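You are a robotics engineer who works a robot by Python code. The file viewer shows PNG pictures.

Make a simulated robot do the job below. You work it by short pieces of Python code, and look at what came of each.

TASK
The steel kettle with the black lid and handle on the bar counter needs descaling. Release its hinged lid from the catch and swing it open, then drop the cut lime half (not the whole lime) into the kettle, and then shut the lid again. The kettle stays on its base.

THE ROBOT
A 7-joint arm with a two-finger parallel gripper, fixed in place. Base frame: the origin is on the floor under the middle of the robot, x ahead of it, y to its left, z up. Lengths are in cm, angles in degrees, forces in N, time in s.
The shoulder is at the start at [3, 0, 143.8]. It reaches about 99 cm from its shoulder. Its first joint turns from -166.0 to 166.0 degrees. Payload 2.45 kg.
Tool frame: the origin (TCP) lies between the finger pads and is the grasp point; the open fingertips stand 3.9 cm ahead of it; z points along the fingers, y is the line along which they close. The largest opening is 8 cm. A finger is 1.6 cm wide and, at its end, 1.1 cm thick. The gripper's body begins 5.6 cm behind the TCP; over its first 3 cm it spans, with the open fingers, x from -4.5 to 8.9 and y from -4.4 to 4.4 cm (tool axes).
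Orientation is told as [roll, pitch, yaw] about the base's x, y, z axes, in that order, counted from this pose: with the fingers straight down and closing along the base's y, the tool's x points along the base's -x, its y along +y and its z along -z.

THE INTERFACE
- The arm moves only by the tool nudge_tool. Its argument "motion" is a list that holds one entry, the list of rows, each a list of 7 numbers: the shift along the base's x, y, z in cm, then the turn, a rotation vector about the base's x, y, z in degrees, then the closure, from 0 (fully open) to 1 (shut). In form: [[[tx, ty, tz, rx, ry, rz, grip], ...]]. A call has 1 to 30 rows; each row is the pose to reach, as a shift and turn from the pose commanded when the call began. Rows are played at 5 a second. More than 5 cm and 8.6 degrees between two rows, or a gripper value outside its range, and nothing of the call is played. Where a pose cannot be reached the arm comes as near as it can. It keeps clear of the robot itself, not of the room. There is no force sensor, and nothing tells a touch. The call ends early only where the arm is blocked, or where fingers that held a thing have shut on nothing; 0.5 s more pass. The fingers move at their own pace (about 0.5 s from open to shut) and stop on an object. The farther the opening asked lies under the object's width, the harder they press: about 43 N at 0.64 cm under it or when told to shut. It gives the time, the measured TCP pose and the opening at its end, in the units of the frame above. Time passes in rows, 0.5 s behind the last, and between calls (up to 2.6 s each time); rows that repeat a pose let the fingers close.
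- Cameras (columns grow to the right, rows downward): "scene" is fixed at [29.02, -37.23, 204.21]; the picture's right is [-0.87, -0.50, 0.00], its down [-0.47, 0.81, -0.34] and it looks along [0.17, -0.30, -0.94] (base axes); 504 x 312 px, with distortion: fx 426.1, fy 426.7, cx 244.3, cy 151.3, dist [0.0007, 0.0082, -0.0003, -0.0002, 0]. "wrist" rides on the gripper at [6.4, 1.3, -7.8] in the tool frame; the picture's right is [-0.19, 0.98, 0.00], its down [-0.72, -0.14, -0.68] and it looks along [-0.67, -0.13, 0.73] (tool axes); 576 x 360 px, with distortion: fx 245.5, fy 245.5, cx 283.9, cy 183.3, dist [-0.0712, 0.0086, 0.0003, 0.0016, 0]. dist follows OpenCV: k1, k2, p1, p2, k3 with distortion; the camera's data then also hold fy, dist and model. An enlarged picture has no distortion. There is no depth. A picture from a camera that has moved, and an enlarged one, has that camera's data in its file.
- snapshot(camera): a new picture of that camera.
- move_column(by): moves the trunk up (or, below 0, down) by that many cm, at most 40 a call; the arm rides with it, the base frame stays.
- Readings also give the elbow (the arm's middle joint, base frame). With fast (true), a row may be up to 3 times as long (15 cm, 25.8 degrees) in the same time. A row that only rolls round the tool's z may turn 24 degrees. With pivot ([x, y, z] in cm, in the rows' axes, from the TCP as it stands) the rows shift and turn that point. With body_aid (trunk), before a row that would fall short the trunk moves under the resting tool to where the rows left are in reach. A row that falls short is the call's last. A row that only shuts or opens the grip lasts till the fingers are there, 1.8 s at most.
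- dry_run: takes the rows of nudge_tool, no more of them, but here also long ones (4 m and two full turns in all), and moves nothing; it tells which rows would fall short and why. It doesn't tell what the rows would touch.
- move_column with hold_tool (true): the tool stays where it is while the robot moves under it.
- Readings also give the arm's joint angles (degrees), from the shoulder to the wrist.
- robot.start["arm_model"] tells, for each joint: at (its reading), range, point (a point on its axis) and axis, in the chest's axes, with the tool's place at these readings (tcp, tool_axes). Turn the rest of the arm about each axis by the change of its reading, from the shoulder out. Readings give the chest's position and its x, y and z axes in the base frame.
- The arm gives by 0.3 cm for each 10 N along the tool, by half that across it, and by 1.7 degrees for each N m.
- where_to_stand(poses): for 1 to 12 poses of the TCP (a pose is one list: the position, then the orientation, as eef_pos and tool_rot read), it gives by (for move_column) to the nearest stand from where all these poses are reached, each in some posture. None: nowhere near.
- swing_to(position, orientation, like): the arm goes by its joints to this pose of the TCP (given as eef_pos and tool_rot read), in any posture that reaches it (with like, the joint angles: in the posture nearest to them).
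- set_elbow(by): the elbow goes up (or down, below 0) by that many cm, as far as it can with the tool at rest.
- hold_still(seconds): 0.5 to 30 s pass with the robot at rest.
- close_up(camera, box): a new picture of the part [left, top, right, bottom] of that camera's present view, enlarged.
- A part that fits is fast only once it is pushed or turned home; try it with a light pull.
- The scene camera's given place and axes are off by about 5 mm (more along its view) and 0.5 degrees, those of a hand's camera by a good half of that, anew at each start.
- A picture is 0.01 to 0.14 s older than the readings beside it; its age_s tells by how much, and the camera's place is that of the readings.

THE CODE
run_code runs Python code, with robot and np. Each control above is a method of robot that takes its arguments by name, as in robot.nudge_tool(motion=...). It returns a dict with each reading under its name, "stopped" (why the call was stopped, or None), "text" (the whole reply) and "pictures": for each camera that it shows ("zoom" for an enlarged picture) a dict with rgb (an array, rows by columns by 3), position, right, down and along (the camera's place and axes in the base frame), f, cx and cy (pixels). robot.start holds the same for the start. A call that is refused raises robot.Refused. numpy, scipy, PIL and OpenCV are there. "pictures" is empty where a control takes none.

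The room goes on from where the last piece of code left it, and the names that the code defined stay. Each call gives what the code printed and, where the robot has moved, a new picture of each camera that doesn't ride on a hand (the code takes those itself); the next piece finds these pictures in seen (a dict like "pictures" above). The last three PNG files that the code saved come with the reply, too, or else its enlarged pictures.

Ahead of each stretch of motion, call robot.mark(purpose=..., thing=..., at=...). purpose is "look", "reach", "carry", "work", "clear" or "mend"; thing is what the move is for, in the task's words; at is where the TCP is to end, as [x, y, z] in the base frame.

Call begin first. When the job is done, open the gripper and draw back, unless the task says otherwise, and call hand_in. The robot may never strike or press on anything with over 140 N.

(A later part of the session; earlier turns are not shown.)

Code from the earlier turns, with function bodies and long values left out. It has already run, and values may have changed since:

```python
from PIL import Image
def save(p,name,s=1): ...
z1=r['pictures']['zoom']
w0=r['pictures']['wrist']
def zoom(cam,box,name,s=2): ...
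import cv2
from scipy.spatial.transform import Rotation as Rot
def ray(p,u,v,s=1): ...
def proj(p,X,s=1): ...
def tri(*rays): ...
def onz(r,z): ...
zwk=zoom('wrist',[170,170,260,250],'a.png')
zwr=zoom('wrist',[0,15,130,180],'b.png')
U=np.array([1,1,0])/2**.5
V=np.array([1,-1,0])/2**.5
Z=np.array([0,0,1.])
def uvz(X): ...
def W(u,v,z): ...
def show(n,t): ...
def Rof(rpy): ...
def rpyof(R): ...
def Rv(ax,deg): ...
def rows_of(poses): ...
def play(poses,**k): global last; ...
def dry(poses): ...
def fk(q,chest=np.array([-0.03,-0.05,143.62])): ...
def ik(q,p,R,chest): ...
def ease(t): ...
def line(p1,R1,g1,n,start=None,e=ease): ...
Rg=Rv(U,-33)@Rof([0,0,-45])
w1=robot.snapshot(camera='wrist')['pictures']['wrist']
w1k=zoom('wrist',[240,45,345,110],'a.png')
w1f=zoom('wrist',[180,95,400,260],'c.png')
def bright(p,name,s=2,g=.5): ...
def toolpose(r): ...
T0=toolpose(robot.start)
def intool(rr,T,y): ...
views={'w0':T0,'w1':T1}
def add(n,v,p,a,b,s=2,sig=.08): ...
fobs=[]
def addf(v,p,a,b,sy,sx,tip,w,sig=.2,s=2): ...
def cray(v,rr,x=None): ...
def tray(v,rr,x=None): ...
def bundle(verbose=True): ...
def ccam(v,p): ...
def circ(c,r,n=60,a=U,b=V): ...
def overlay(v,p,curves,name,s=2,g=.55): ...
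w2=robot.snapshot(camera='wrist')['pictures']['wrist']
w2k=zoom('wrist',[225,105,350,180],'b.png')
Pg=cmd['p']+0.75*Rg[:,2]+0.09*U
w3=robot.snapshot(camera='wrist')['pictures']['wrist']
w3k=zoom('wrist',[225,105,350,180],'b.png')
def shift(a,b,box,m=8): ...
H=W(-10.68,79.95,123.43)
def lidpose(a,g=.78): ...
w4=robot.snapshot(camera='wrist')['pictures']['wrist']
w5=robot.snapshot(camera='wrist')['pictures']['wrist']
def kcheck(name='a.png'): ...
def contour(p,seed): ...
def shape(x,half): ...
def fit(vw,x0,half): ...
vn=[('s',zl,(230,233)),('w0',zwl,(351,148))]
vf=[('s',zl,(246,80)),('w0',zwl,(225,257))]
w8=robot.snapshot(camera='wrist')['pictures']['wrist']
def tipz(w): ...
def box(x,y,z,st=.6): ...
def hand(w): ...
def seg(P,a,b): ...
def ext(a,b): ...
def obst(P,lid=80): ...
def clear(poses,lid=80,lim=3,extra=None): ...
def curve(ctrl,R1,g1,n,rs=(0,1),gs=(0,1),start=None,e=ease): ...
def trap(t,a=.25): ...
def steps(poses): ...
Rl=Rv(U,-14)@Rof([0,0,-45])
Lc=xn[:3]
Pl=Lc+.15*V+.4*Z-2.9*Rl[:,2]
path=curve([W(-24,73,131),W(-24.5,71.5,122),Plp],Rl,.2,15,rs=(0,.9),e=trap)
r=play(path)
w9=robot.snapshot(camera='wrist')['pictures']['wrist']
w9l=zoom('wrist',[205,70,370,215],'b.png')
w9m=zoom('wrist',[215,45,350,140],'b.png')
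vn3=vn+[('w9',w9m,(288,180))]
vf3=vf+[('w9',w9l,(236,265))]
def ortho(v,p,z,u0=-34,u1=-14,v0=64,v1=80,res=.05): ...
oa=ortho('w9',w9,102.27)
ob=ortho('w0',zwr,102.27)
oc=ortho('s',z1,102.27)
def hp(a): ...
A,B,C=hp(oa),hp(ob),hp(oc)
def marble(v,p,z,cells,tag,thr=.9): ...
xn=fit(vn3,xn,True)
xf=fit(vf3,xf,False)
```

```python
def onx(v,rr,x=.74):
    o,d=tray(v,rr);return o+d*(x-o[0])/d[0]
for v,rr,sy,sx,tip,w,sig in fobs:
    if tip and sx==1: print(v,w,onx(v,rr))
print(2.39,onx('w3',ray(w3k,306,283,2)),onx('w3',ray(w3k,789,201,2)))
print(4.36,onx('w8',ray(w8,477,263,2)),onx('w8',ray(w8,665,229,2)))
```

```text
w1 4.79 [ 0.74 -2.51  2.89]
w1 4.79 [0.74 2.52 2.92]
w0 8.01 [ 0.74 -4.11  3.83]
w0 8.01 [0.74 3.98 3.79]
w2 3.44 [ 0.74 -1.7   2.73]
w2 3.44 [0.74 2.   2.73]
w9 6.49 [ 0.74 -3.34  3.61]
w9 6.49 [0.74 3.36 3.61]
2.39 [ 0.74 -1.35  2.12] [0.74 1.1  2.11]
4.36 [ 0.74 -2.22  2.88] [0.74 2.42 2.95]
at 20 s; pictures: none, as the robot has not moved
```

```python
rs=robot.snapshot(camera='wrist');print(rs['text'])
def Rc(p): return np.array([p['right'],p['down'],p['along']]).T
RcT=T0[1].T@Rc(w0);pcT=T0[1].T@(np.array(w0['position'])-T0[0]);print(RcT.T,pcT)
def tp(p):
    R=Rot.from_matrix(Rc(p)@RcT.T).as_matrix();return np.array(p['position'])-R@pcT,R
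for n,ps in dict(w0=[w0,zwk],w1=[w1,w1k,w1f],w2=[w2,w2k],w3=[w3,w3k],w4=[w4],w5=[w5],w8=[w8],w9=[w9,w9l,w9m]).items():
    print(n,uvz(views[n][0]),[uvz(tp(p)[0]) for p in ps]);views[n]=tp(ps[-1])
bundle()
print(2.39,onx('w3',ray(w3k,306,283,2)),onx('w3',ray(w3k,789,201,2)))
print(4.36,onx('w8',ray(w8,477,263,2)),onx('w8',ray(w8,665,229,2)))
xn=fit(vn3,xn,True)
```

```text
taken
[[-0.19  0.98 -0.  ]
 [-0.72 -0.14 -0.68]
 [-0.67 -0.13  0.73]] [ 6.34  1.24 -7.94]
w0 [ -8.63  44.31 146.43] [array([ -8.63,  44.31, 146.43]), array([ -8.63,  44.31, 146.43])]
w1 [ -3.45  74.02 133.76] [array([ -3.4 ,  74.04, 133.74]), array([ -3.4 ,  74.04, 133.74]), array([ -3.4 ,  74.04, 133.74])]
w2 [ -3.42  78.69 127.89] [array([ -3.19,  78.64, 127.76]), array([ -3.19,  78.64, 127.76])]
w3 [ -2.91  79.14 127.16] [array([ -2.98,  79.23, 127.1 ]), array([ -2.98,  79.23, 127.1 ])]
w4 [ -3.98  79.06 128.64] [array([ -3.95,  79.11, 128.58])]
w5 [-12.3   79.18 131.44] [array([-12.05,  79.13, 131.66])]
w8 [-16.3   77.24 131.73] [array([-16.17,  77.23, 131.88])]
w9 [-23.36  73.14 109.98] [array([-23.29,  73.15, 109.81]), array([-23.29,  73.15, 109.81]), array([-23.29,  73.15, 109.81])]
cost 14.259750610140703 scene [ 0.26  0.09 -0.03 -0.2  -0.28 -0.02] wrist [ 0.18 -0.14  0.04  0.05  0.   -0.2 ] [0.07 0.03 0.13 0.11 0.14 0.16] counter,halfw,len,gap [101.89   0.75   5.97   0.11] [0.15 0.02 0.08 0.03]
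w0 [ 0.01  0.03  0.02 -0.01 -0.05  0.02  3.85]
w1 [-0.01 -0.01 -0.01  0.05  0.02  0.01  2.88]
w2 [-0.02 -0.02 -0.01  0.   -0.   -0.01  2.45]
w3 [ 0.  0.  0. -0. -0.  0.  3.]
w4 [ 0.  0.  0. -0.  0.  0.  3.]
w5 [-0. -0.  0.  0. -0.  0.  3.]
w8 [-0. -0.  0. -0. -0.  0.  3.]
w9 [0.02 0.   0.01 0.   0.   0.07 3.41]
bill [-37.99  97.87 106.04] [0.12 0.28 0.29]
blc [  8.06  75.02 118.24] [0.3  0.17 0.33]
c_a_-19.6_73.8 [-19.47  73.84 101.9 ] [0.1  0.11 0.16]
c_a_-20.3_72 [-20.17  72.   101.87] [0.1  0.11 0.17]
c_a_-24.4_71.2 [-24.37  71.22 101.9 ] [0.09 0.12 0.18]
c_a_-26.2_72 [-26.18  72.03 101.9 ] [0.09 0.12 0.18]
c_a_-29_71.5 [-29.01  71.52 101.89] [0.08 0.13 0.17]
c_a_-31_71.8 [-31.05  71.83 101.9 ] [0.08 0.13 0.17]
c_a_-33.5_73 [-33.59  73.04 101.89] [0.08 0.13 0.17]
c_a_-33_71.5 [-33.09  71.53 101.89] [0.08 0.13 0.17]
c_bf [  7.06  74.37 101.9 ] [0.32 0.26 0.18]
c_mark [-22.25  61.94 101.89] [0.14 0.15 0.18]
c_seamfar [-27.72 107.48 101.89] [0.14 0.25 0.17]
c_seamnear [-27.65  56.14 101.89] [0.1  0.1  0.18]
cf [ -0.31  83.59 123.8 ] [0.17 0.16 0.17]
cn [ -0.28  75.83 123.5 ] [0.17 0.14 0.2 ]
hf [-10.68  81.32 123.43] [0.09 0.15 0.13]
hfoot [-41.47  88.88 115.51] [0.15 0.38 0.35]
hn [-10.69  78.51 123.41] [0.09 0.14 0.13]
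knob [ -3.24  79.86 126.13] [0.12 0.14 0.11]
sp [  3.63  80.09 122.72] [0.3  0.21 0.41]
2.39 [ 0.74 -1.25  2.11] [0.74 1.24 2.11]
4.36 [ 0.74 -2.31  2.69] [0.74 2.32 2.77]
half [-23.56  74.96 101.95] [2.36 2.43] rms 0.03
at 20 s; pictures: none, as the robot has not moved
```

```python
def tipz(w): return 3.9-.305*(8-w)
Pl=W(-23.56-.15,74.45,105.08)
robot.mark(purpose='reach',thing='cut lime half',at=[float(x) for x in Pl])
r=play(curve([Pl-.6*Rl[:,2]],Rl,.32,5,gs=(0,.7)))
w10=robot.snapshot(camera='wrist')['pictures']['wrist']; views['w10']=tp(w10);print(uvz(views['w10'][0]))
w10l=zoom('wrist',[205,90,370,195],'b.png')
overlay('w10',w10l,[circ(xn[:3],2.36)],'b.png',g=.8)
```

```text
time_s: 21.1
eef_pos: [35.89, -69.32, 105.6]
tool_rot: [-0.1, -13.8, -44.9]
width: 5.48
joint angles: [64.3, 80.8, -3.8, 49.0, 13.5, 37.9, -29.3]
elbow: [20.82, -36.86, 146.39]
joints allow a turn about the tool's z of: [220.0, -170.0]
trunk travel left (down, up): [-46.6, 7.4]
chest position: [-0.02, -0.07, 143.62]
chest axes: [[1.0, 0.0, -0.0003], [0.0, 1.0, 0.0002], [0.0003, -0.0002, 1.0]]
cmd [ 35.78 -69.31 105.66] [ -0. -14. -45.] meas uvz [-23.64  74.39 105.6 ] cmd uvz [-23.71  74.3  105.66]
[-23.65  74.21 105.72]
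at 21 s; pictures: scene, b.png
```

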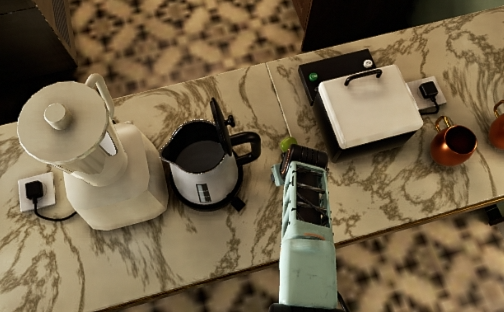

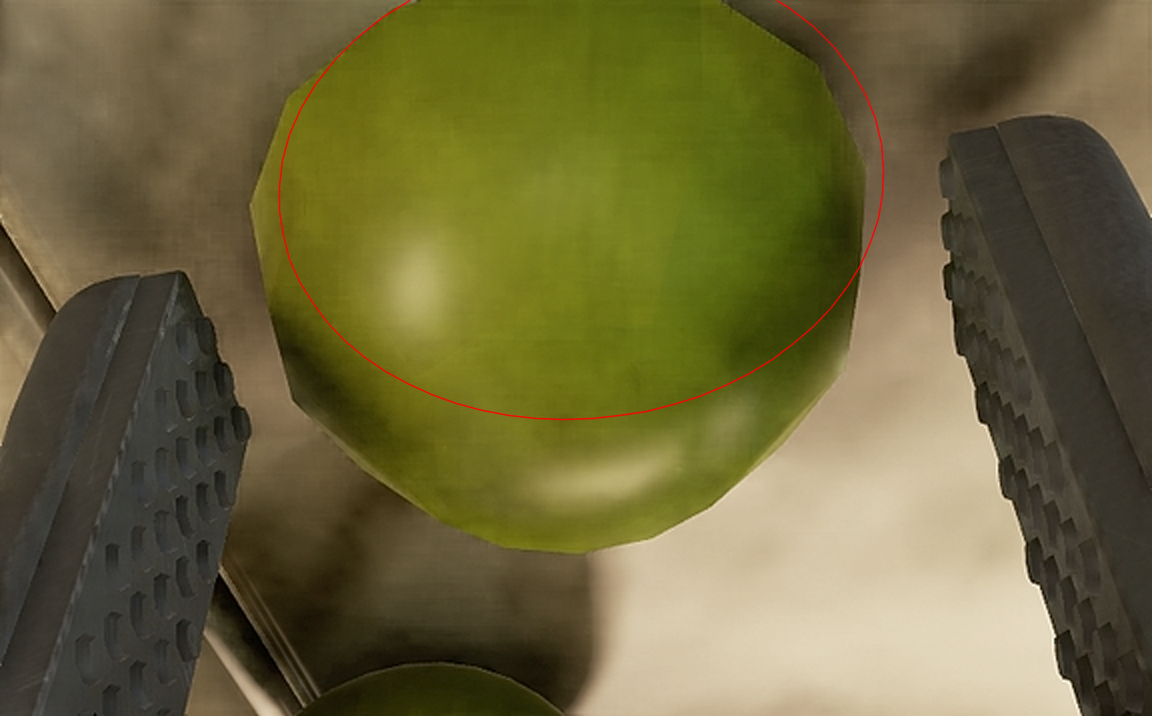

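```python
Pl=W(-23.74,74.5,105.05)
r=play([(Pl+.3*Z,Rl,.37),(Pl+.08*Z,Rl,.37),(Pl,Rl,.42),(Pl,Rl,.48),(Pl,Rl,.48)])
w11=robot.snapshot(camera='wrist')['pictures']['wrist']; views['w11']=tp(w11);print(uvz(views['w11'][0]))
w11l=zoom('wrist',[205,80,370,195],'b.png')
```

```text
time_s: 23.2
eef_pos: [35.95, -69.56, 105.34]
tool_rot: [-0.1, -13.8, -45.0]
width: 4.5
joint angles: [64.3, 82.0, -3.9, 47.2, 13.4, 38.5, -29.0]
elbow: [20.38, -37.01, 145.33]
joints allow a turn about the tool's z of: [220.0, -170.0]
trunk travel left (down, up): [-46.6, 7.4]
chest position: [-0.02, -0.07, 143.62]
chest axes: [[1.0, 0.0, -0.0003], [0.0, 1.0, 0.0002], [0.0003, -0.0002, 1.0]]
cmd [ 35.89 -69.47 105.05] [  0. -14. -45.] meas uvz [-23.77  74.61 105.34] cmd uvz [-23.74  74.5  105.05]
[-23.68  74.55 105.13]
at 23 s; pictures: scene, b.png
```

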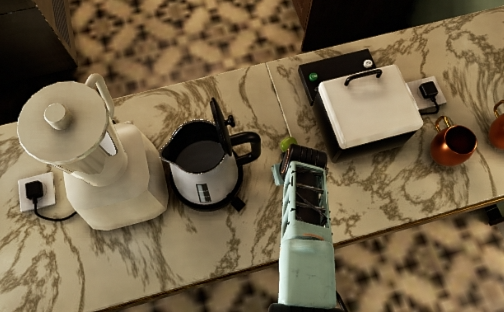

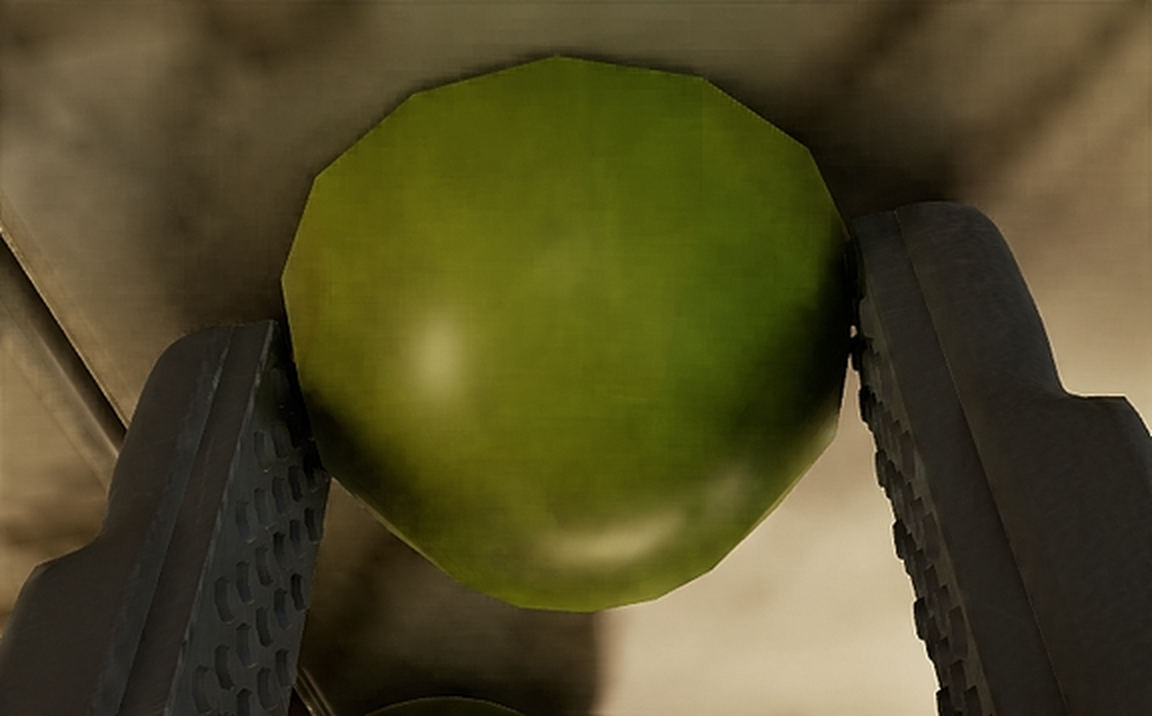

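```python
Rd=Rv(V,-7)@Rv(U,-18)@Rof([0,0,-45])
Pd=W(-4.1,79.9,120.3)-2.8*Rd[:,2]
robot.mark(purpose='carry',thing='cut lime half',at=[float(x) for x in Pd])
r=play(line(Pl+2.5*Z-.4*V,Rl,.48,4))
w12l=zoom('wrist',[205,80,370,195],'b.png')
held=(shape([*(W(-23.74,75,101.9)),2.4,2.45],True)[::7]-Pl)@Rl
Pa=W(-2.8,79.9,126.5)-2.8*Rd[:,2]
path=curve([W(-25,68,122),W(-22,64,134),W(-3,62,133),W(0,76,133),W(-3,79.5,133),Pd],Rd,.48,24,rs=(.2,.75),e=trap)
steps(path);clear(path,extra=held);dry(path)
for p,R,g in path:print(uvz(p))
```

```text
time_s: 24.6
eef_pos: [35.55, -69.15, 107.62]
tool_rot: [-0.3, -13.7, -45.0]
width: 4.5
joint angles: [64.4, 78.0, -3.8, 51.6, 13.4, 38.0, -29.4]
elbow: [20.26, -36.7, 148.4]
joints allow a turn about the tool's z of: [220.0, -170.0]
trunk travel left (down, up): [-46.6, 7.4]
chest position: [-0.02, -0.08, 143.62]
chest axes: [[1.0, 0.0, -0.0003], [0.0, 1.0, 0.0003], [0.0003, -0.0003, 1.0]]
cmd [ 35.61 -69.18 107.55] [  0. -14. -45.] meas uvz [-23.76  74.03 107.62] cmd uvz [-23.74  74.1  107.55]
max step 2.903503246147432 0.8142447471843666
{('fing', 'counter'): (2.66, 0), ('body', 'handle'): (2.67, 0), ('held', 'counter'): (2.35, 0), ('held', 'lid'): (1.69, 15), ('fing', 'lid'): (1.19, 15), ('fing', 'kettle'): (0.28, 22), ('body', 'lid'): (1.3, 20), ('held', 'kettle'): (2.09, 19), ('body', 'knob'): (2.79, 20), ('wrist', 'lid'): (1.48, 23)}
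every row is in reach
[-23.76  74.01 107.77]
[-23.81  73.73 108.44]
[-23.88  73.26 109.56]
[-23.93  72.61 111.12]
[-23.9   71.79 113.14]
[-23.69  70.8  115.6 ]
[-23.19  69.75 118.26]
[-22.35  68.77 120.86]
[-21.1   67.9  123.33]
[-19.44  67.22 125.61]
[-17.37  66.82 127.6 ]
[-14.99  66.79 129.26]
[-12.43  67.19 130.55]
[ -9.83  68.08 131.47]
[ -7.35  69.49 132.01]
[ -5.2   71.42 132.15]
[ -3.59  73.8  131.81]
[ -2.83  76.35 130.71]
[ -2.94  78.15 128.79]
[ -3.3   78.86 126.77]
[ -3.55  79.04 125.11]
[ -3.69  79.06 123.91]
[ -3.76  79.04 123.18]
[ -3.78  79.03 122.94]
at 25 s; pictures: scene, b.png
```

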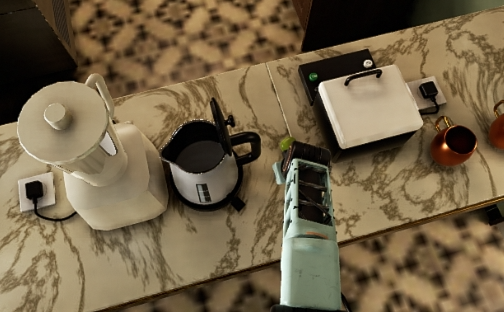

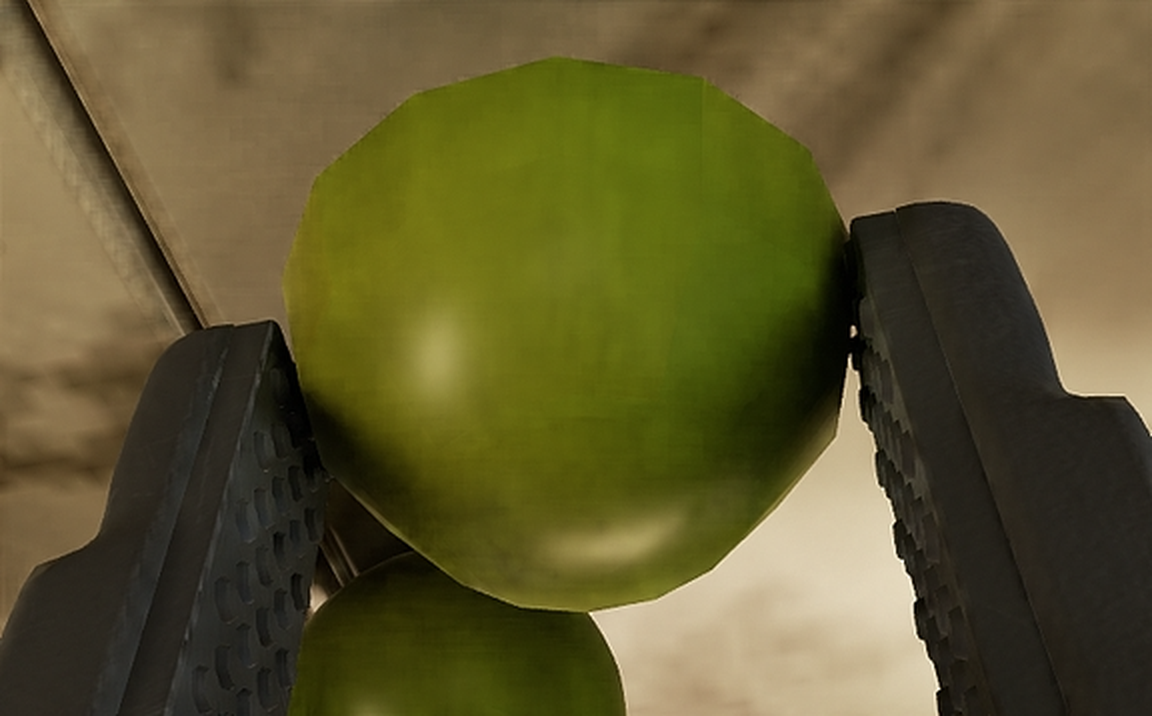

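```python
Pd=W(-4.25,79.9,121.4)-2.8*Rd[:,2]
path=curve([W(-25,68,122),W(-22,63,132),W(-1,60,133),W(0.5,76,132.5),W(-3.2,79.5,132.5),Pd],Rd,.48,24,rs=(.2,.75),e=trap)
steps(path);clear(path,extra=held);clear([(Pd,Rd,.33)])
robot.mark(purpose='carry',thing='cut lime half',at=[float(x) for x in Pd])
r=play(path)
w13=robot.snapshot(camera='wrist')['pictures']['wrist']; bright(w13,'b.png',g=.6)
z=kcheck()
```

```text
max step 2.873330142360608 0.8142447471843666
{('fing', 'counter'): (2.66, 0), ('body', 'handle'): (2.67, 0), ('held', 'counter'): (2.35, 0), ('fing', 'lid'): (1.76, 20), ('held', 'lid'): (2.58, 15), ('body', 'lid'): (1.04, 21), ('fing', 'kettle'): (0.63, 23), ('held', 'kettle'): (2.27, 19), ('body', 'knob'): (2.54, 21), ('wrist', 'lid'): (1.91, 23), ('fing', 'handle'): (2.85, 23)}
{('fing', 'kettle'): (0.11, 0), ('fing', 'handle'): (2.24, 0), ('fing', 'lid'): (1.25, 0), ('fing', 'knob'): (2.71, 0), ('body', 'lid'): (1.06, 0), ('body', 'knob'): (2.55, 0), ('wrist', 'lid'): (1.91, 0)}
time_s: 29.7
eef_pos: [53.17, -58.65, 124.06]
tool_rot: [-7.2, -18.0, -42.6]
width: 4.5
joint angles: [41.4, 60.6, -13.1, 63.2, 8.4, 38.5, -7.9]
elbow: [29.97, -25.37, 160.31]
joints allow a turn about the tool's z of: [200.0, -200.0]
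trunk travel left (down, up): [-46.6, 7.4]
chest position: [-0.0, -0.06, 143.62]
chest axes: [[1.0, 0.0, -0.0004], [0.0, 1.0, 0.0001], [0.0004, -0.0001, 1.0]]
cmd [ 53.11 -58.66 124.04] [ -7.36 -17.86 -42.73] meas uvz [ -3.87  79.07 124.06] cmd uvz [ -3.93  79.03 124.04]
spout (-5.25, 8.0, 0.16) gauge (-1.0, 1.5, 0.66) base rim (-1.75, -4.0, 0.07)
at 30 s; pictures: scene, b.png, a.png
```

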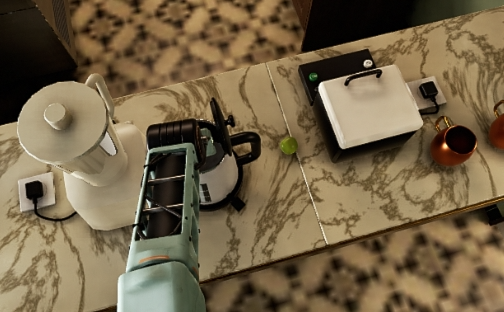

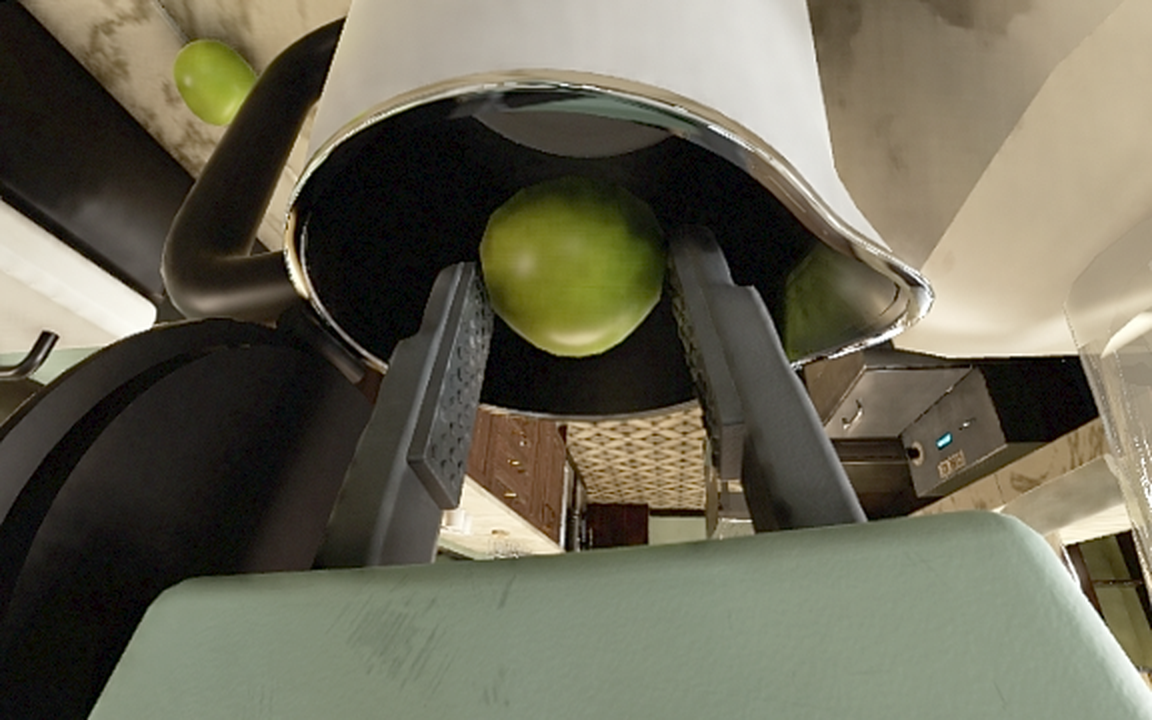

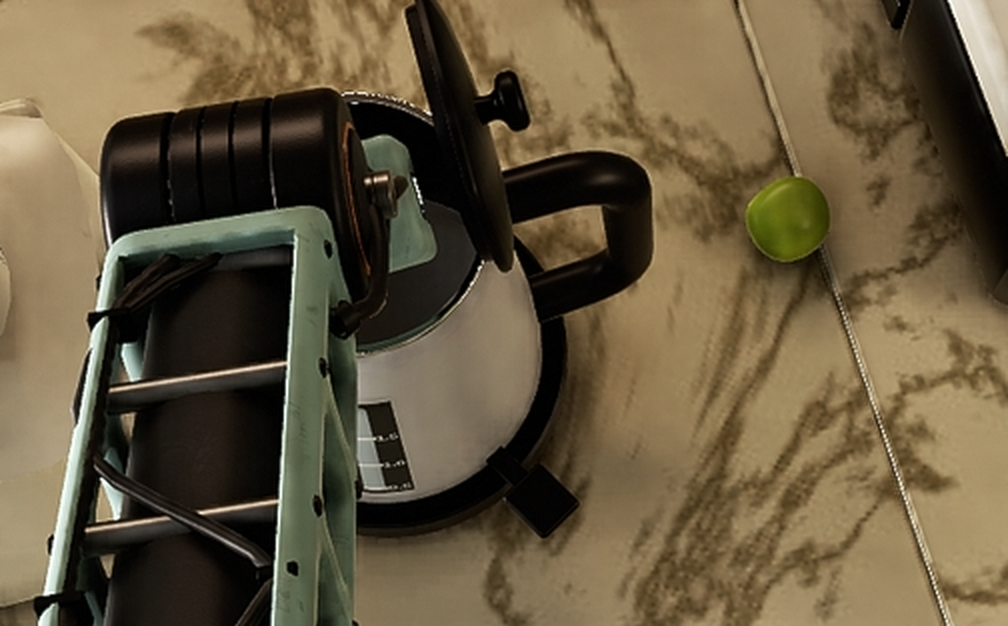

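```python
robot.mark(purpose='clear',thing='cut lime half',at=[float(x) for x in Pd])
r=play([(Pd,Rd,.34)])
w14=robot.snapshot(camera='wrist')['pictures']['wrist']; bright(w14,'b.png',g=.6)
p80,R80,_=lidpose(80.3); pb=p80-2.5*R80[:,2]
path=curve([W(-3,78,133),W(0,70,134),W(-6,59,132),W(-20,66,132),W(-20.5,74.5,132.3),pb],R80,.52,20,rs=(.27,.97),gs=(0,.5),e=lambda t:trap(t,.2))
steps(path);clear(path);dry(path)
for p,R,g in path:print(uvz(p))
```

```text
time_s: 30.4
eef_pos: [53.06, -58.59, 124.22]
tool_rot: [-7.2, -18.0, -42.6]
width: 5.26
joint angles: [41.5, 60.7, -13.1, 63.2, 8.4, 38.5, -8.0]
elbow: [29.97, -25.37, 160.31]
joints allow a turn about the tool's z of: [200.0, -200.0]
trunk travel left (down, up): [-46.6, 7.4]
chest position: [-0.03, -0.06, 143.62]
chest axes: [[1.0, 0.0, -0.0002], [0.0, 1.0, 0.0001], [0.0002, -0.0001, 1.0]]
cmd [ 53.11 -58.66 124.04] [ -7.36 -17.86 -42.73] meas uvz [ -3.91  78.95 124.22] cmd uvz [ -3.93  79.03 124.04]
max step 2.267998395862981 7.885972856447339
{('fing', 'kettle'): (0.19, 0), ('fing', 'handle'): (2.31, 0), ('fing', 'lid'): (1.29, 0), ('fing', 'knob'): (1.35, 19), ('body', 'lid'): (1.05, 0), ('body', 'knob'): (2.55, 1), ('wrist', 'lid'): (2.15, 0)}
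every row is in reach
[ -3.9   79.   124.32]
[ -3.79  78.85 125.16]
[ -3.59  78.45 126.5 ]
[ -3.28  77.53 128.24]
[ -3.03  75.98 129.87]
[ -3.09  74.05 131.06]
[ -3.59  71.98 131.83]
[ -4.62  70.   132.27]
[ -6.18  68.37 132.46]
[ -8.17  67.3  132.48]
[-10.41  66.93 132.42]
[-12.64  67.27 132.32]
[-14.68  68.26 132.23]
[-16.34  69.8  132.15]
[-17.43  71.79 132.09]
[-17.68  74.03 132.02]
[-17.05  75.9  131.94]
[-16.15  76.99 131.85]
[-15.49  77.52 131.78]
[-15.25  77.67 131.76]
at 31 s; pictures: scene, b.png
```

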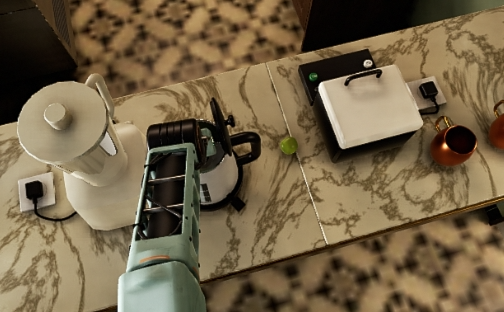

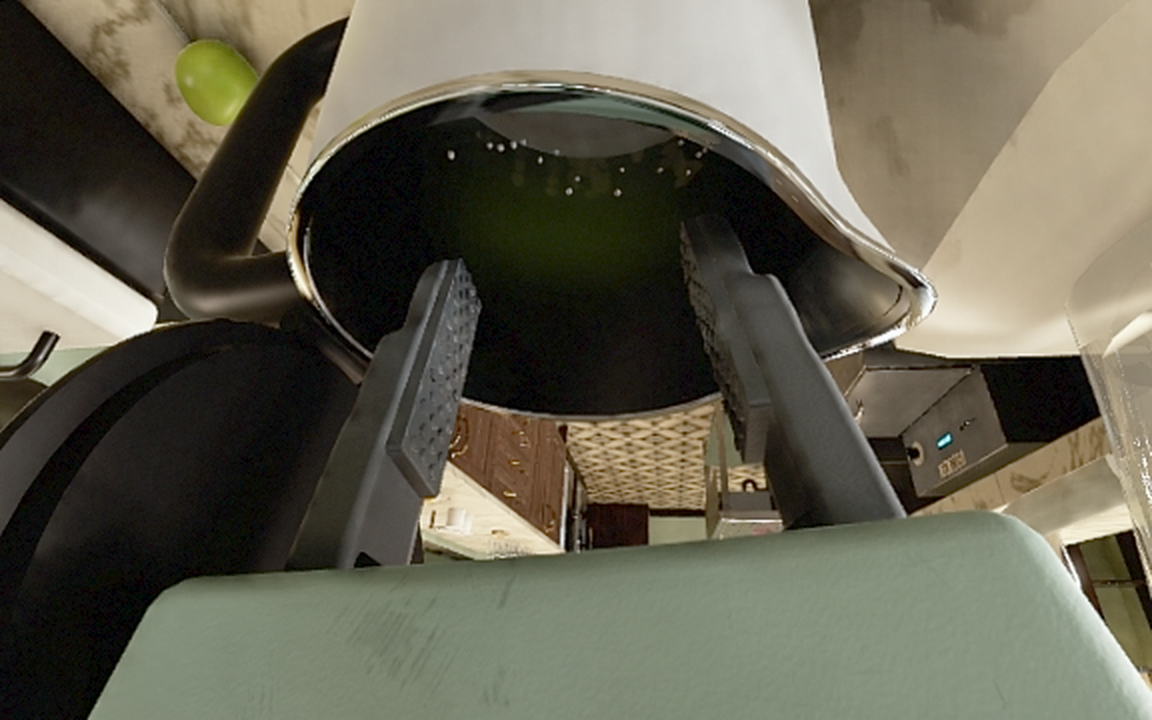

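```python
robot.mark(purpose='reach',thing='kettle lid',at=[float(x) for x in p80])
r=play(path)
w15=robot.snapshot(camera='wrist')['pictures']['wrist']; views['w15']=tp(w15)
w15k=zoom('wrist',[120,70,370,190],'b.png')
def lidcurves(a):
    Q=Rv(V,a);k=H+Q@(W(-3.24,79.86,126.13)-H);n=Q@Z;e=Q@U
    return [circ(k,.8,a=e),circ(k-.5*n,1.19,a=e),circ(k-1.8*n,.58,a=e),circ(W(-10.68,78.51,123.42),.34,b=Z),circ(W(-10.68,81.32,123.42),.34,b=Z)]
overlay('w15',w15k,lidcurves(80.3),'b.png',g=.45)
z=kcheck()
```

```text
time_s: 35.7
eef_pos: [44.11, -65.82, 131.83]
tool_rot: [81.9, -5.3, -77.7]
width: 3.88
joint angles: [86.5, 75.7, 33.1, 52.5, 56.2, 67.1, -34.1]
elbow: [7.42, -39.67, 150.66]
joints allow a turn about the tool's z of: [210.0, -170.0]
trunk travel left (down, up): [-46.6, 7.4]
chest position: [-0.02, -0.09, 143.63]
chest axes: [[1.0, 0.0, -0.0003], [0.0, 1.0, 0.0004], [0.0003, -0.0004, 1.0]]
cmd [ 44.14 -65.7  131.76] [ 81.84  -5.27 -77.62] meas uvz [-15.35  77.73 131.83] cmd uvz [-15.25  77.67 131.76]
spout (-1.0, 1.0, 0.89) gauge (-1.0, 1.25, 0.99) base rim (0.0, 1.25, 0.98)
at 36 s; pictures: scene, b.png, a.png
```

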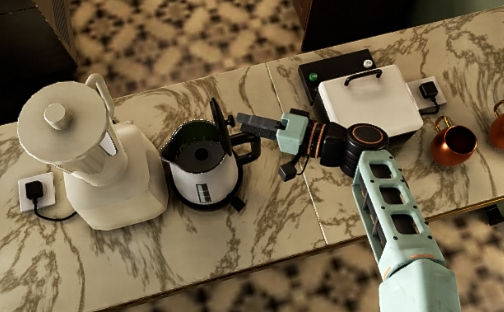

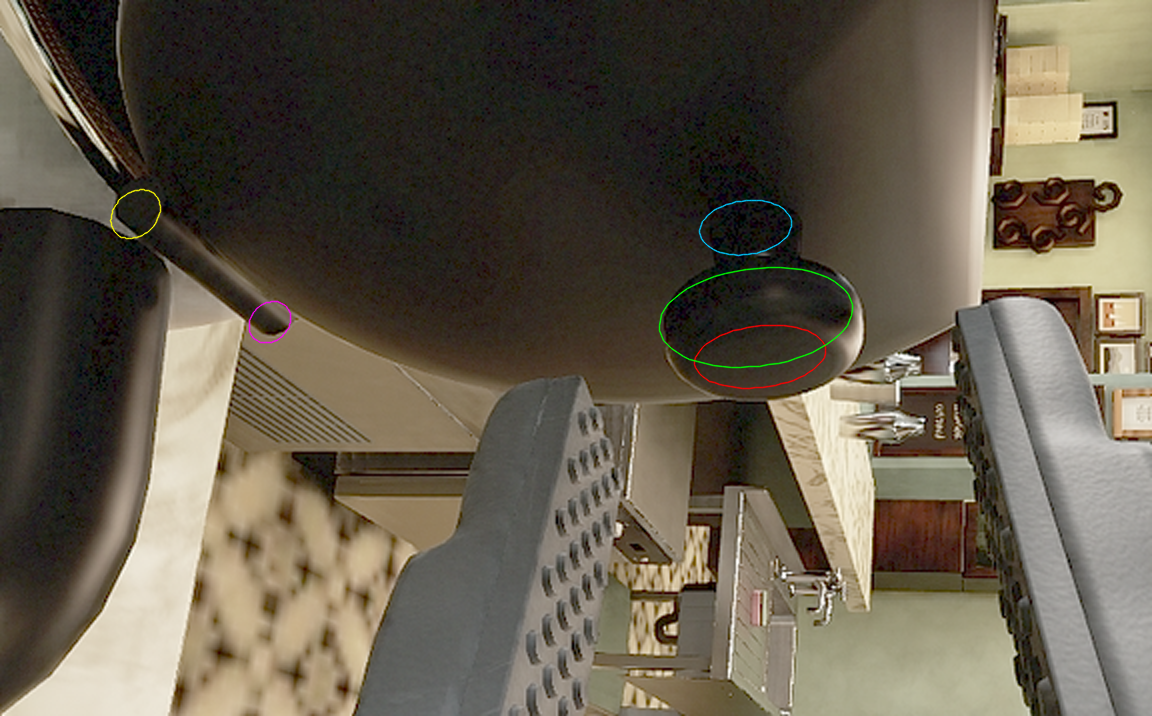

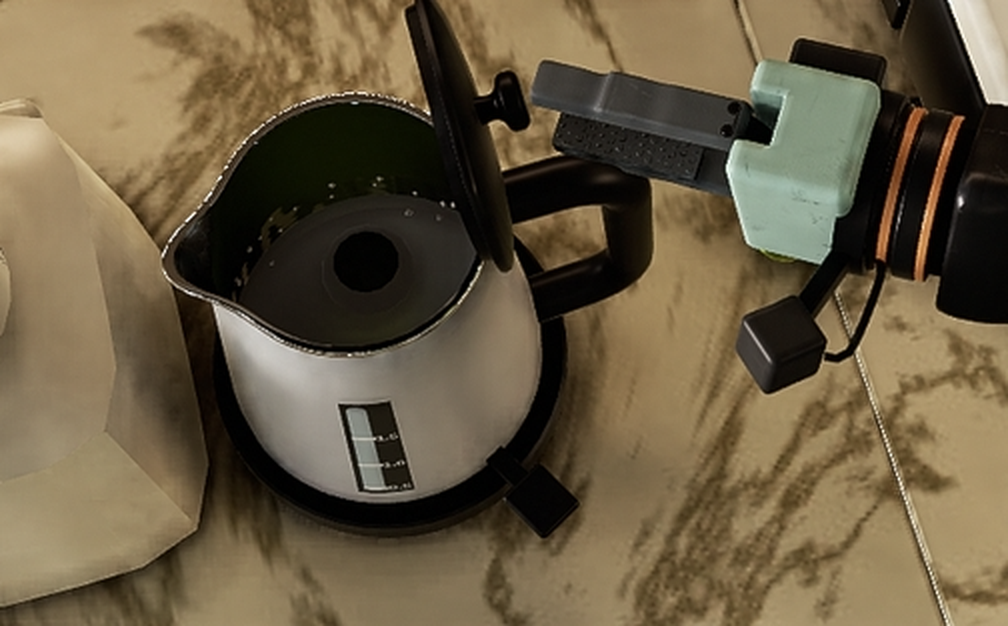

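```python
zi=zoom('scene',[165,120,240,180],'a.png');bright(zi,'a.png',g=.45)
Pg=Pg+.15*Rg[:,2]
p80,R80,_=lidpose(80.2)
robot.mark(purpose='reach',thing='kettle lid',at=[float(x) for x in p80])
r=play(curve([p80],R80,.6,4,gs=(0,.5))+[(p80,R80,.78),(p80,R80,.78)])
w16k=zoom('wrist',[120,70,370,190],'b.png'); views['w16']=tp(w16k)
overlay('w16',w16k,lidcurves(80.2),'b.png',g=.45)
z=kcheck('c.png')
```

```text
time_s: 37.9
eef_pos: [46.78, -65.15, 131.33]
tool_rot: [81.8, -5.3, -77.6]
width: 2.4
joint angles: [84.1, 76.7, 33.3, 51.1, 56.5, 65.5, -33.7]
elbow: [9.5, -39.69, 149.81]
joints allow a turn about the tool's z of: [210.0, -170.0]
trunk travel left (down, up): [-46.6, 7.4]
chest position: [0.02, -0.1, 143.62]
chest axes: [[1.0, 0.0, -0.0006], [0.0, 1.0, 0.0005], [0.0006, -0.0005, 1.0]]
cmd [ 46.72 -65.17 131.39] [ 81.76  -5.32 -77.62] meas uvz [-12.99  79.15 131.33] cmd uvz [-13.04  79.12 131.39]
spout (-0.25, 0.5, 0.92) gauge (-1.0, 1.5, 0.99) base rim (0.0, 1.0, 0.98)
at 38 s; pictures: scene, a.png, b.png, c.png
```

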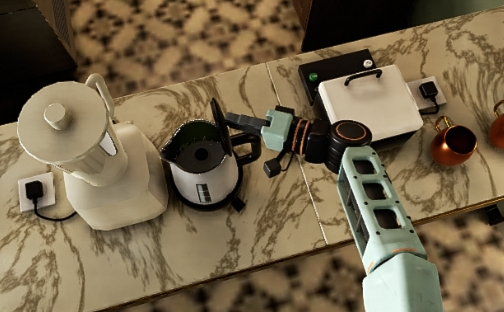

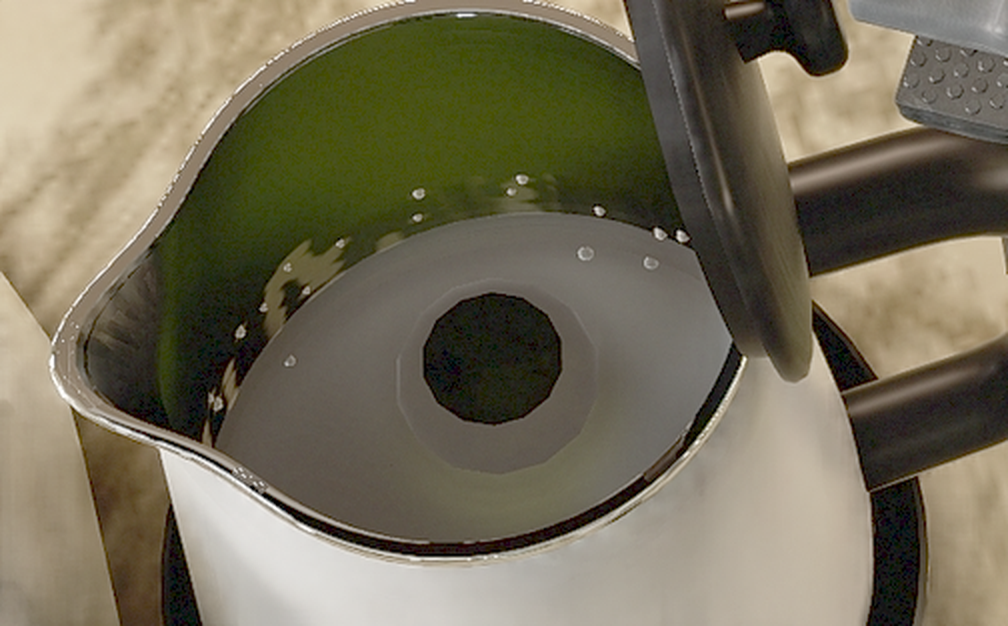

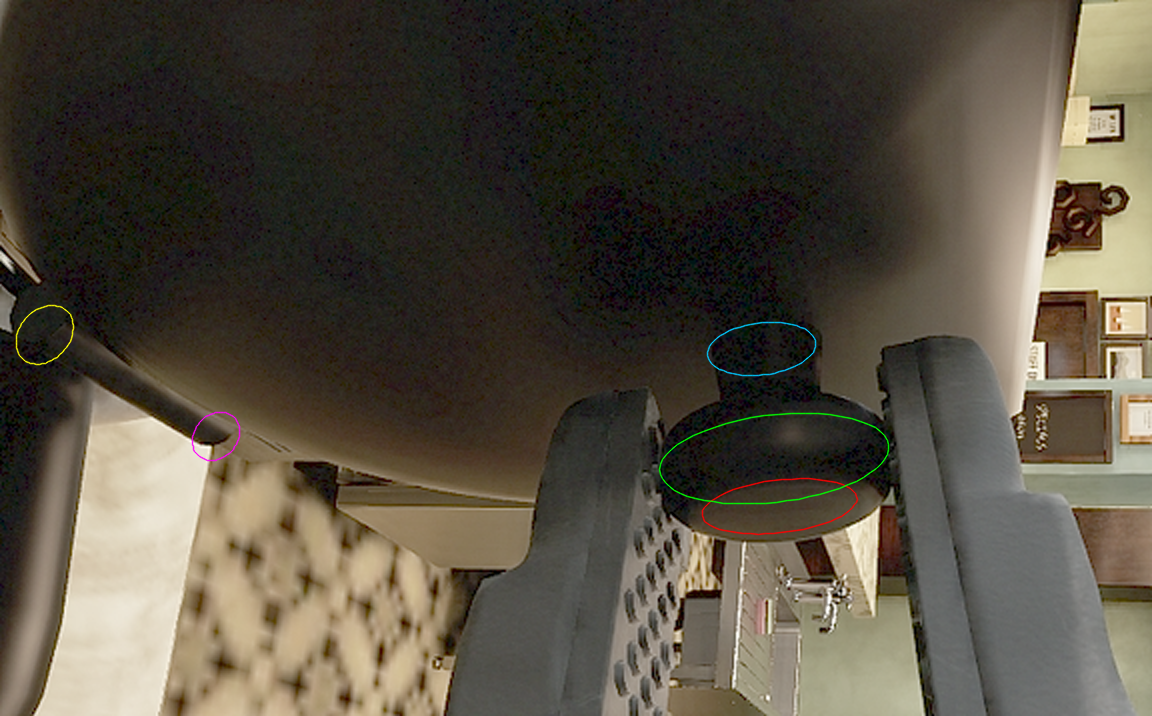

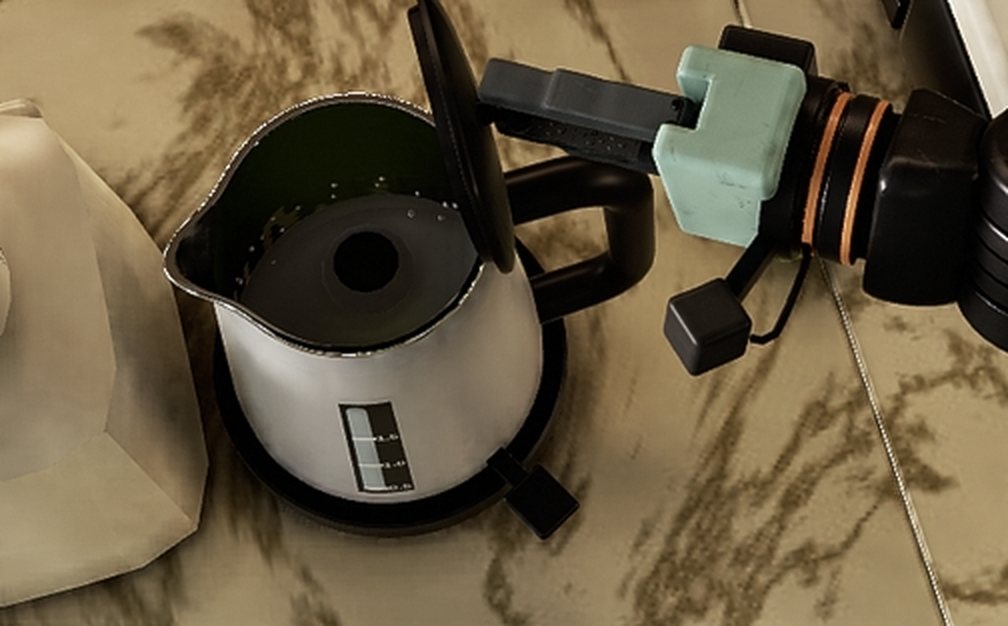

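```python
angs=[78.5,75,70,64,58,52,46,40,34,28,22,16,11,7,4,1.8,0,-1.5]
robot.mark(purpose='work',thing='kettle lid',at=[float(x) for x in lidpose(-1.5)[0]])
r=play([lidpose(a) for a in angs])
w17=robot.snapshot(camera='wrist')['pictures']['wrist']; views['w17']=tp(w17);bright(w17,'a.png',g=.7);print(uvz(views['w17'][0]))
w17c=zoom('wrist',[300,0,440,130],'b.png');bright(w17c,'b.png',g=.6)
a=np.vstack([np.asarray(w3['rgb'])[0:170,100:440],np.asarray(w17['rgb'])[0:170,100:440]]);bright({'rgb':a},'c.png',3,.6)
```

```text
time_s: 41.9
eef_pos: [53.78, -58.16, 127.11]
tool_rot: [-1.5, -33.0, -44.2]
width: 2.4
joint angles: [43.4, 53.2, -9.9, 76.8, 25.1, 18.8, -23.8]
elbow: [27.93, -24.68, 165.08]
joints allow a turn about the tool's z of: [220.0, -210.0]
trunk travel left (down, up): [-46.6, 7.4]
chest position: [0.02, -0.08, 143.62]
chest axes: [[1.0, 0.0, -0.0006], [0.0, 1.0, 0.0003], [0.0006, -0.0003, 1.0]]
cmd [ 53.72 -58.17 126.92] [ -1.79 -32.99 -44.03] meas uvz [ -3.1   79.15 127.11] cmd uvz [ -3.15  79.12 126.92]
[ -3.02  79.09 127.12]
at 42 s; pictures: scene, a.png, b.png, c.png
```

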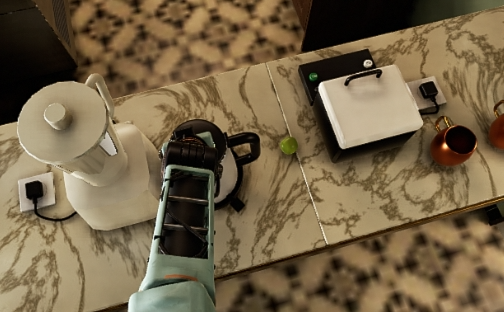

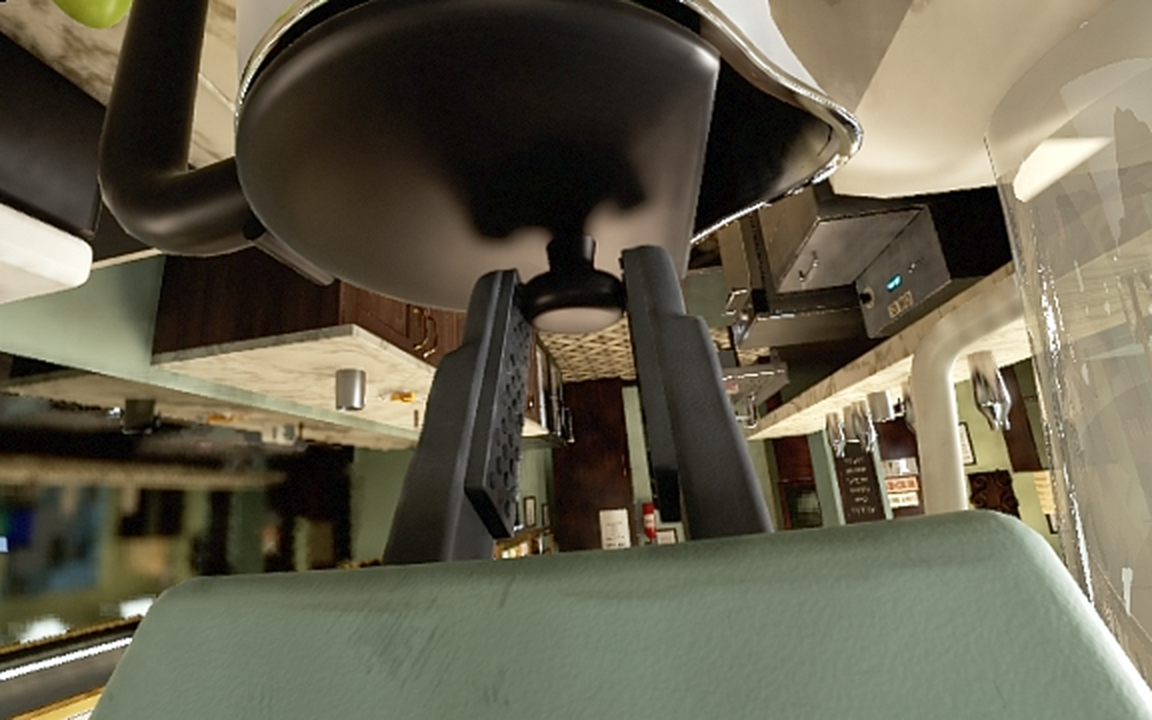

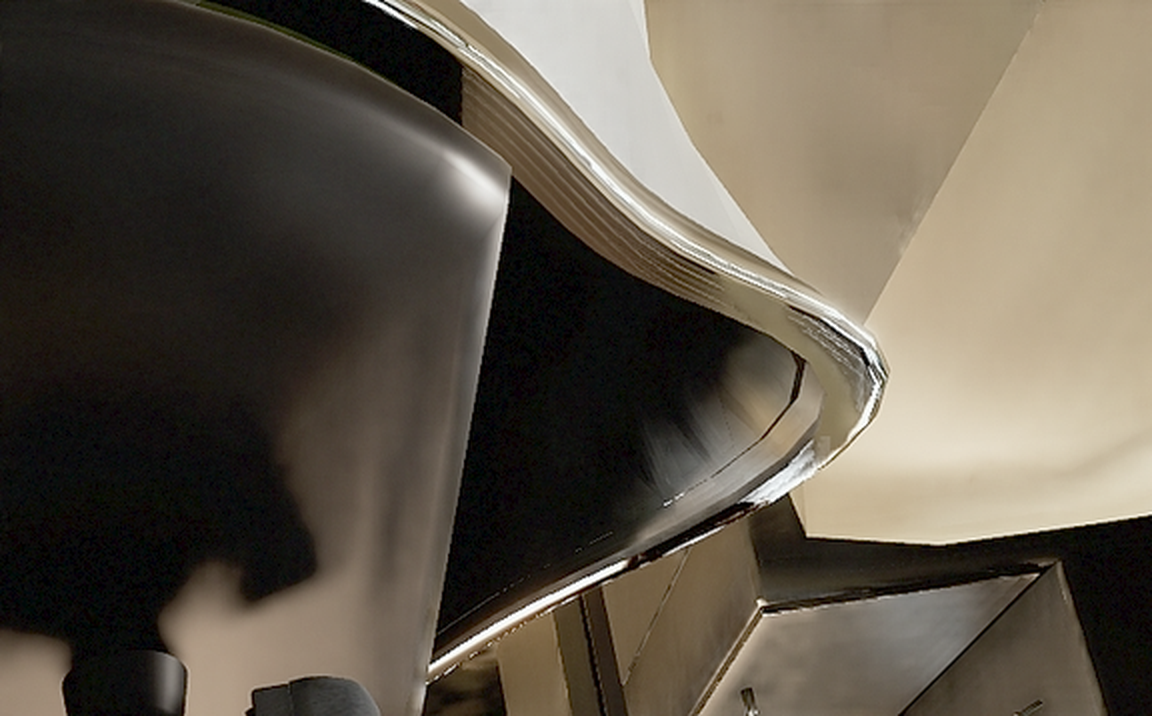

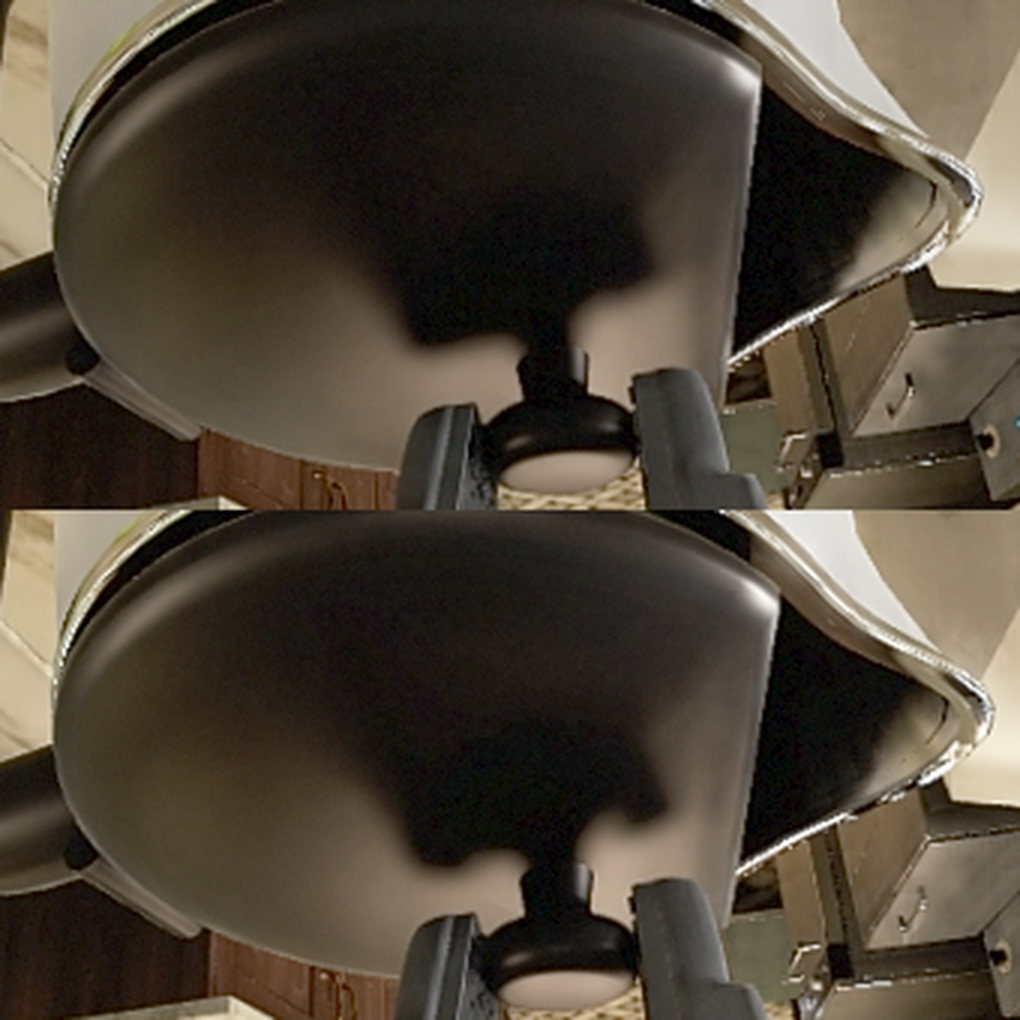

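```python
p,R,g=lidpose(-1.5)
pp=p-.3*Z-.08*U
robot.mark(purpose='work',thing='kettle lid',at=[float(x) for x in pp])
r=play(line(pp,R,g,2))
w18=robot.snapshot(camera='wrist')['pictures']['wrist']; views['w18']=tp(w18);print(uvz(views['w18'][0]))
w18c=zoom('wrist',[300,0,440,130],'b.png');bright(w18c,'b.png',g=.6)
a=np.vstack([np.asarray(w['rgb'])[0:85,280:440] for w in (w3,w17,w18)]);bright({'rgb':a},'c.png',5,.6)
```

```text
time_s: 42.4
eef_pos: [53.82, -58.24, 127.04]
tool_rot: [-2.1, -33.0, -43.9]
width: 2.4
joint angles: [42.9, 53.3, -10.3, 76.9, 24.9, 18.4, -23.6]
elbow: [28.37, -24.05, 165.2]
joints allow a turn about the tool's z of: [220.0, -210.0]
trunk travel left (down, up): [-46.6, 7.4]
chest position: [-0.02, -0.06, 143.63]
chest axes: [[1.0, 0.0, -0.0003], [0.0, 1.0, 0.0002], [0.0003, -0.0002, 1.0]]
cmd [ 53.66 -58.22 126.62] [ -1.79 -32.99 -44.03] meas uvz [ -3.13  79.24 127.04] cmd uvz [ -3.23  79.12 126.62]
[ -3.13  79.1  126.89]
at 42 s; pictures: scene, b.png, c.png
```

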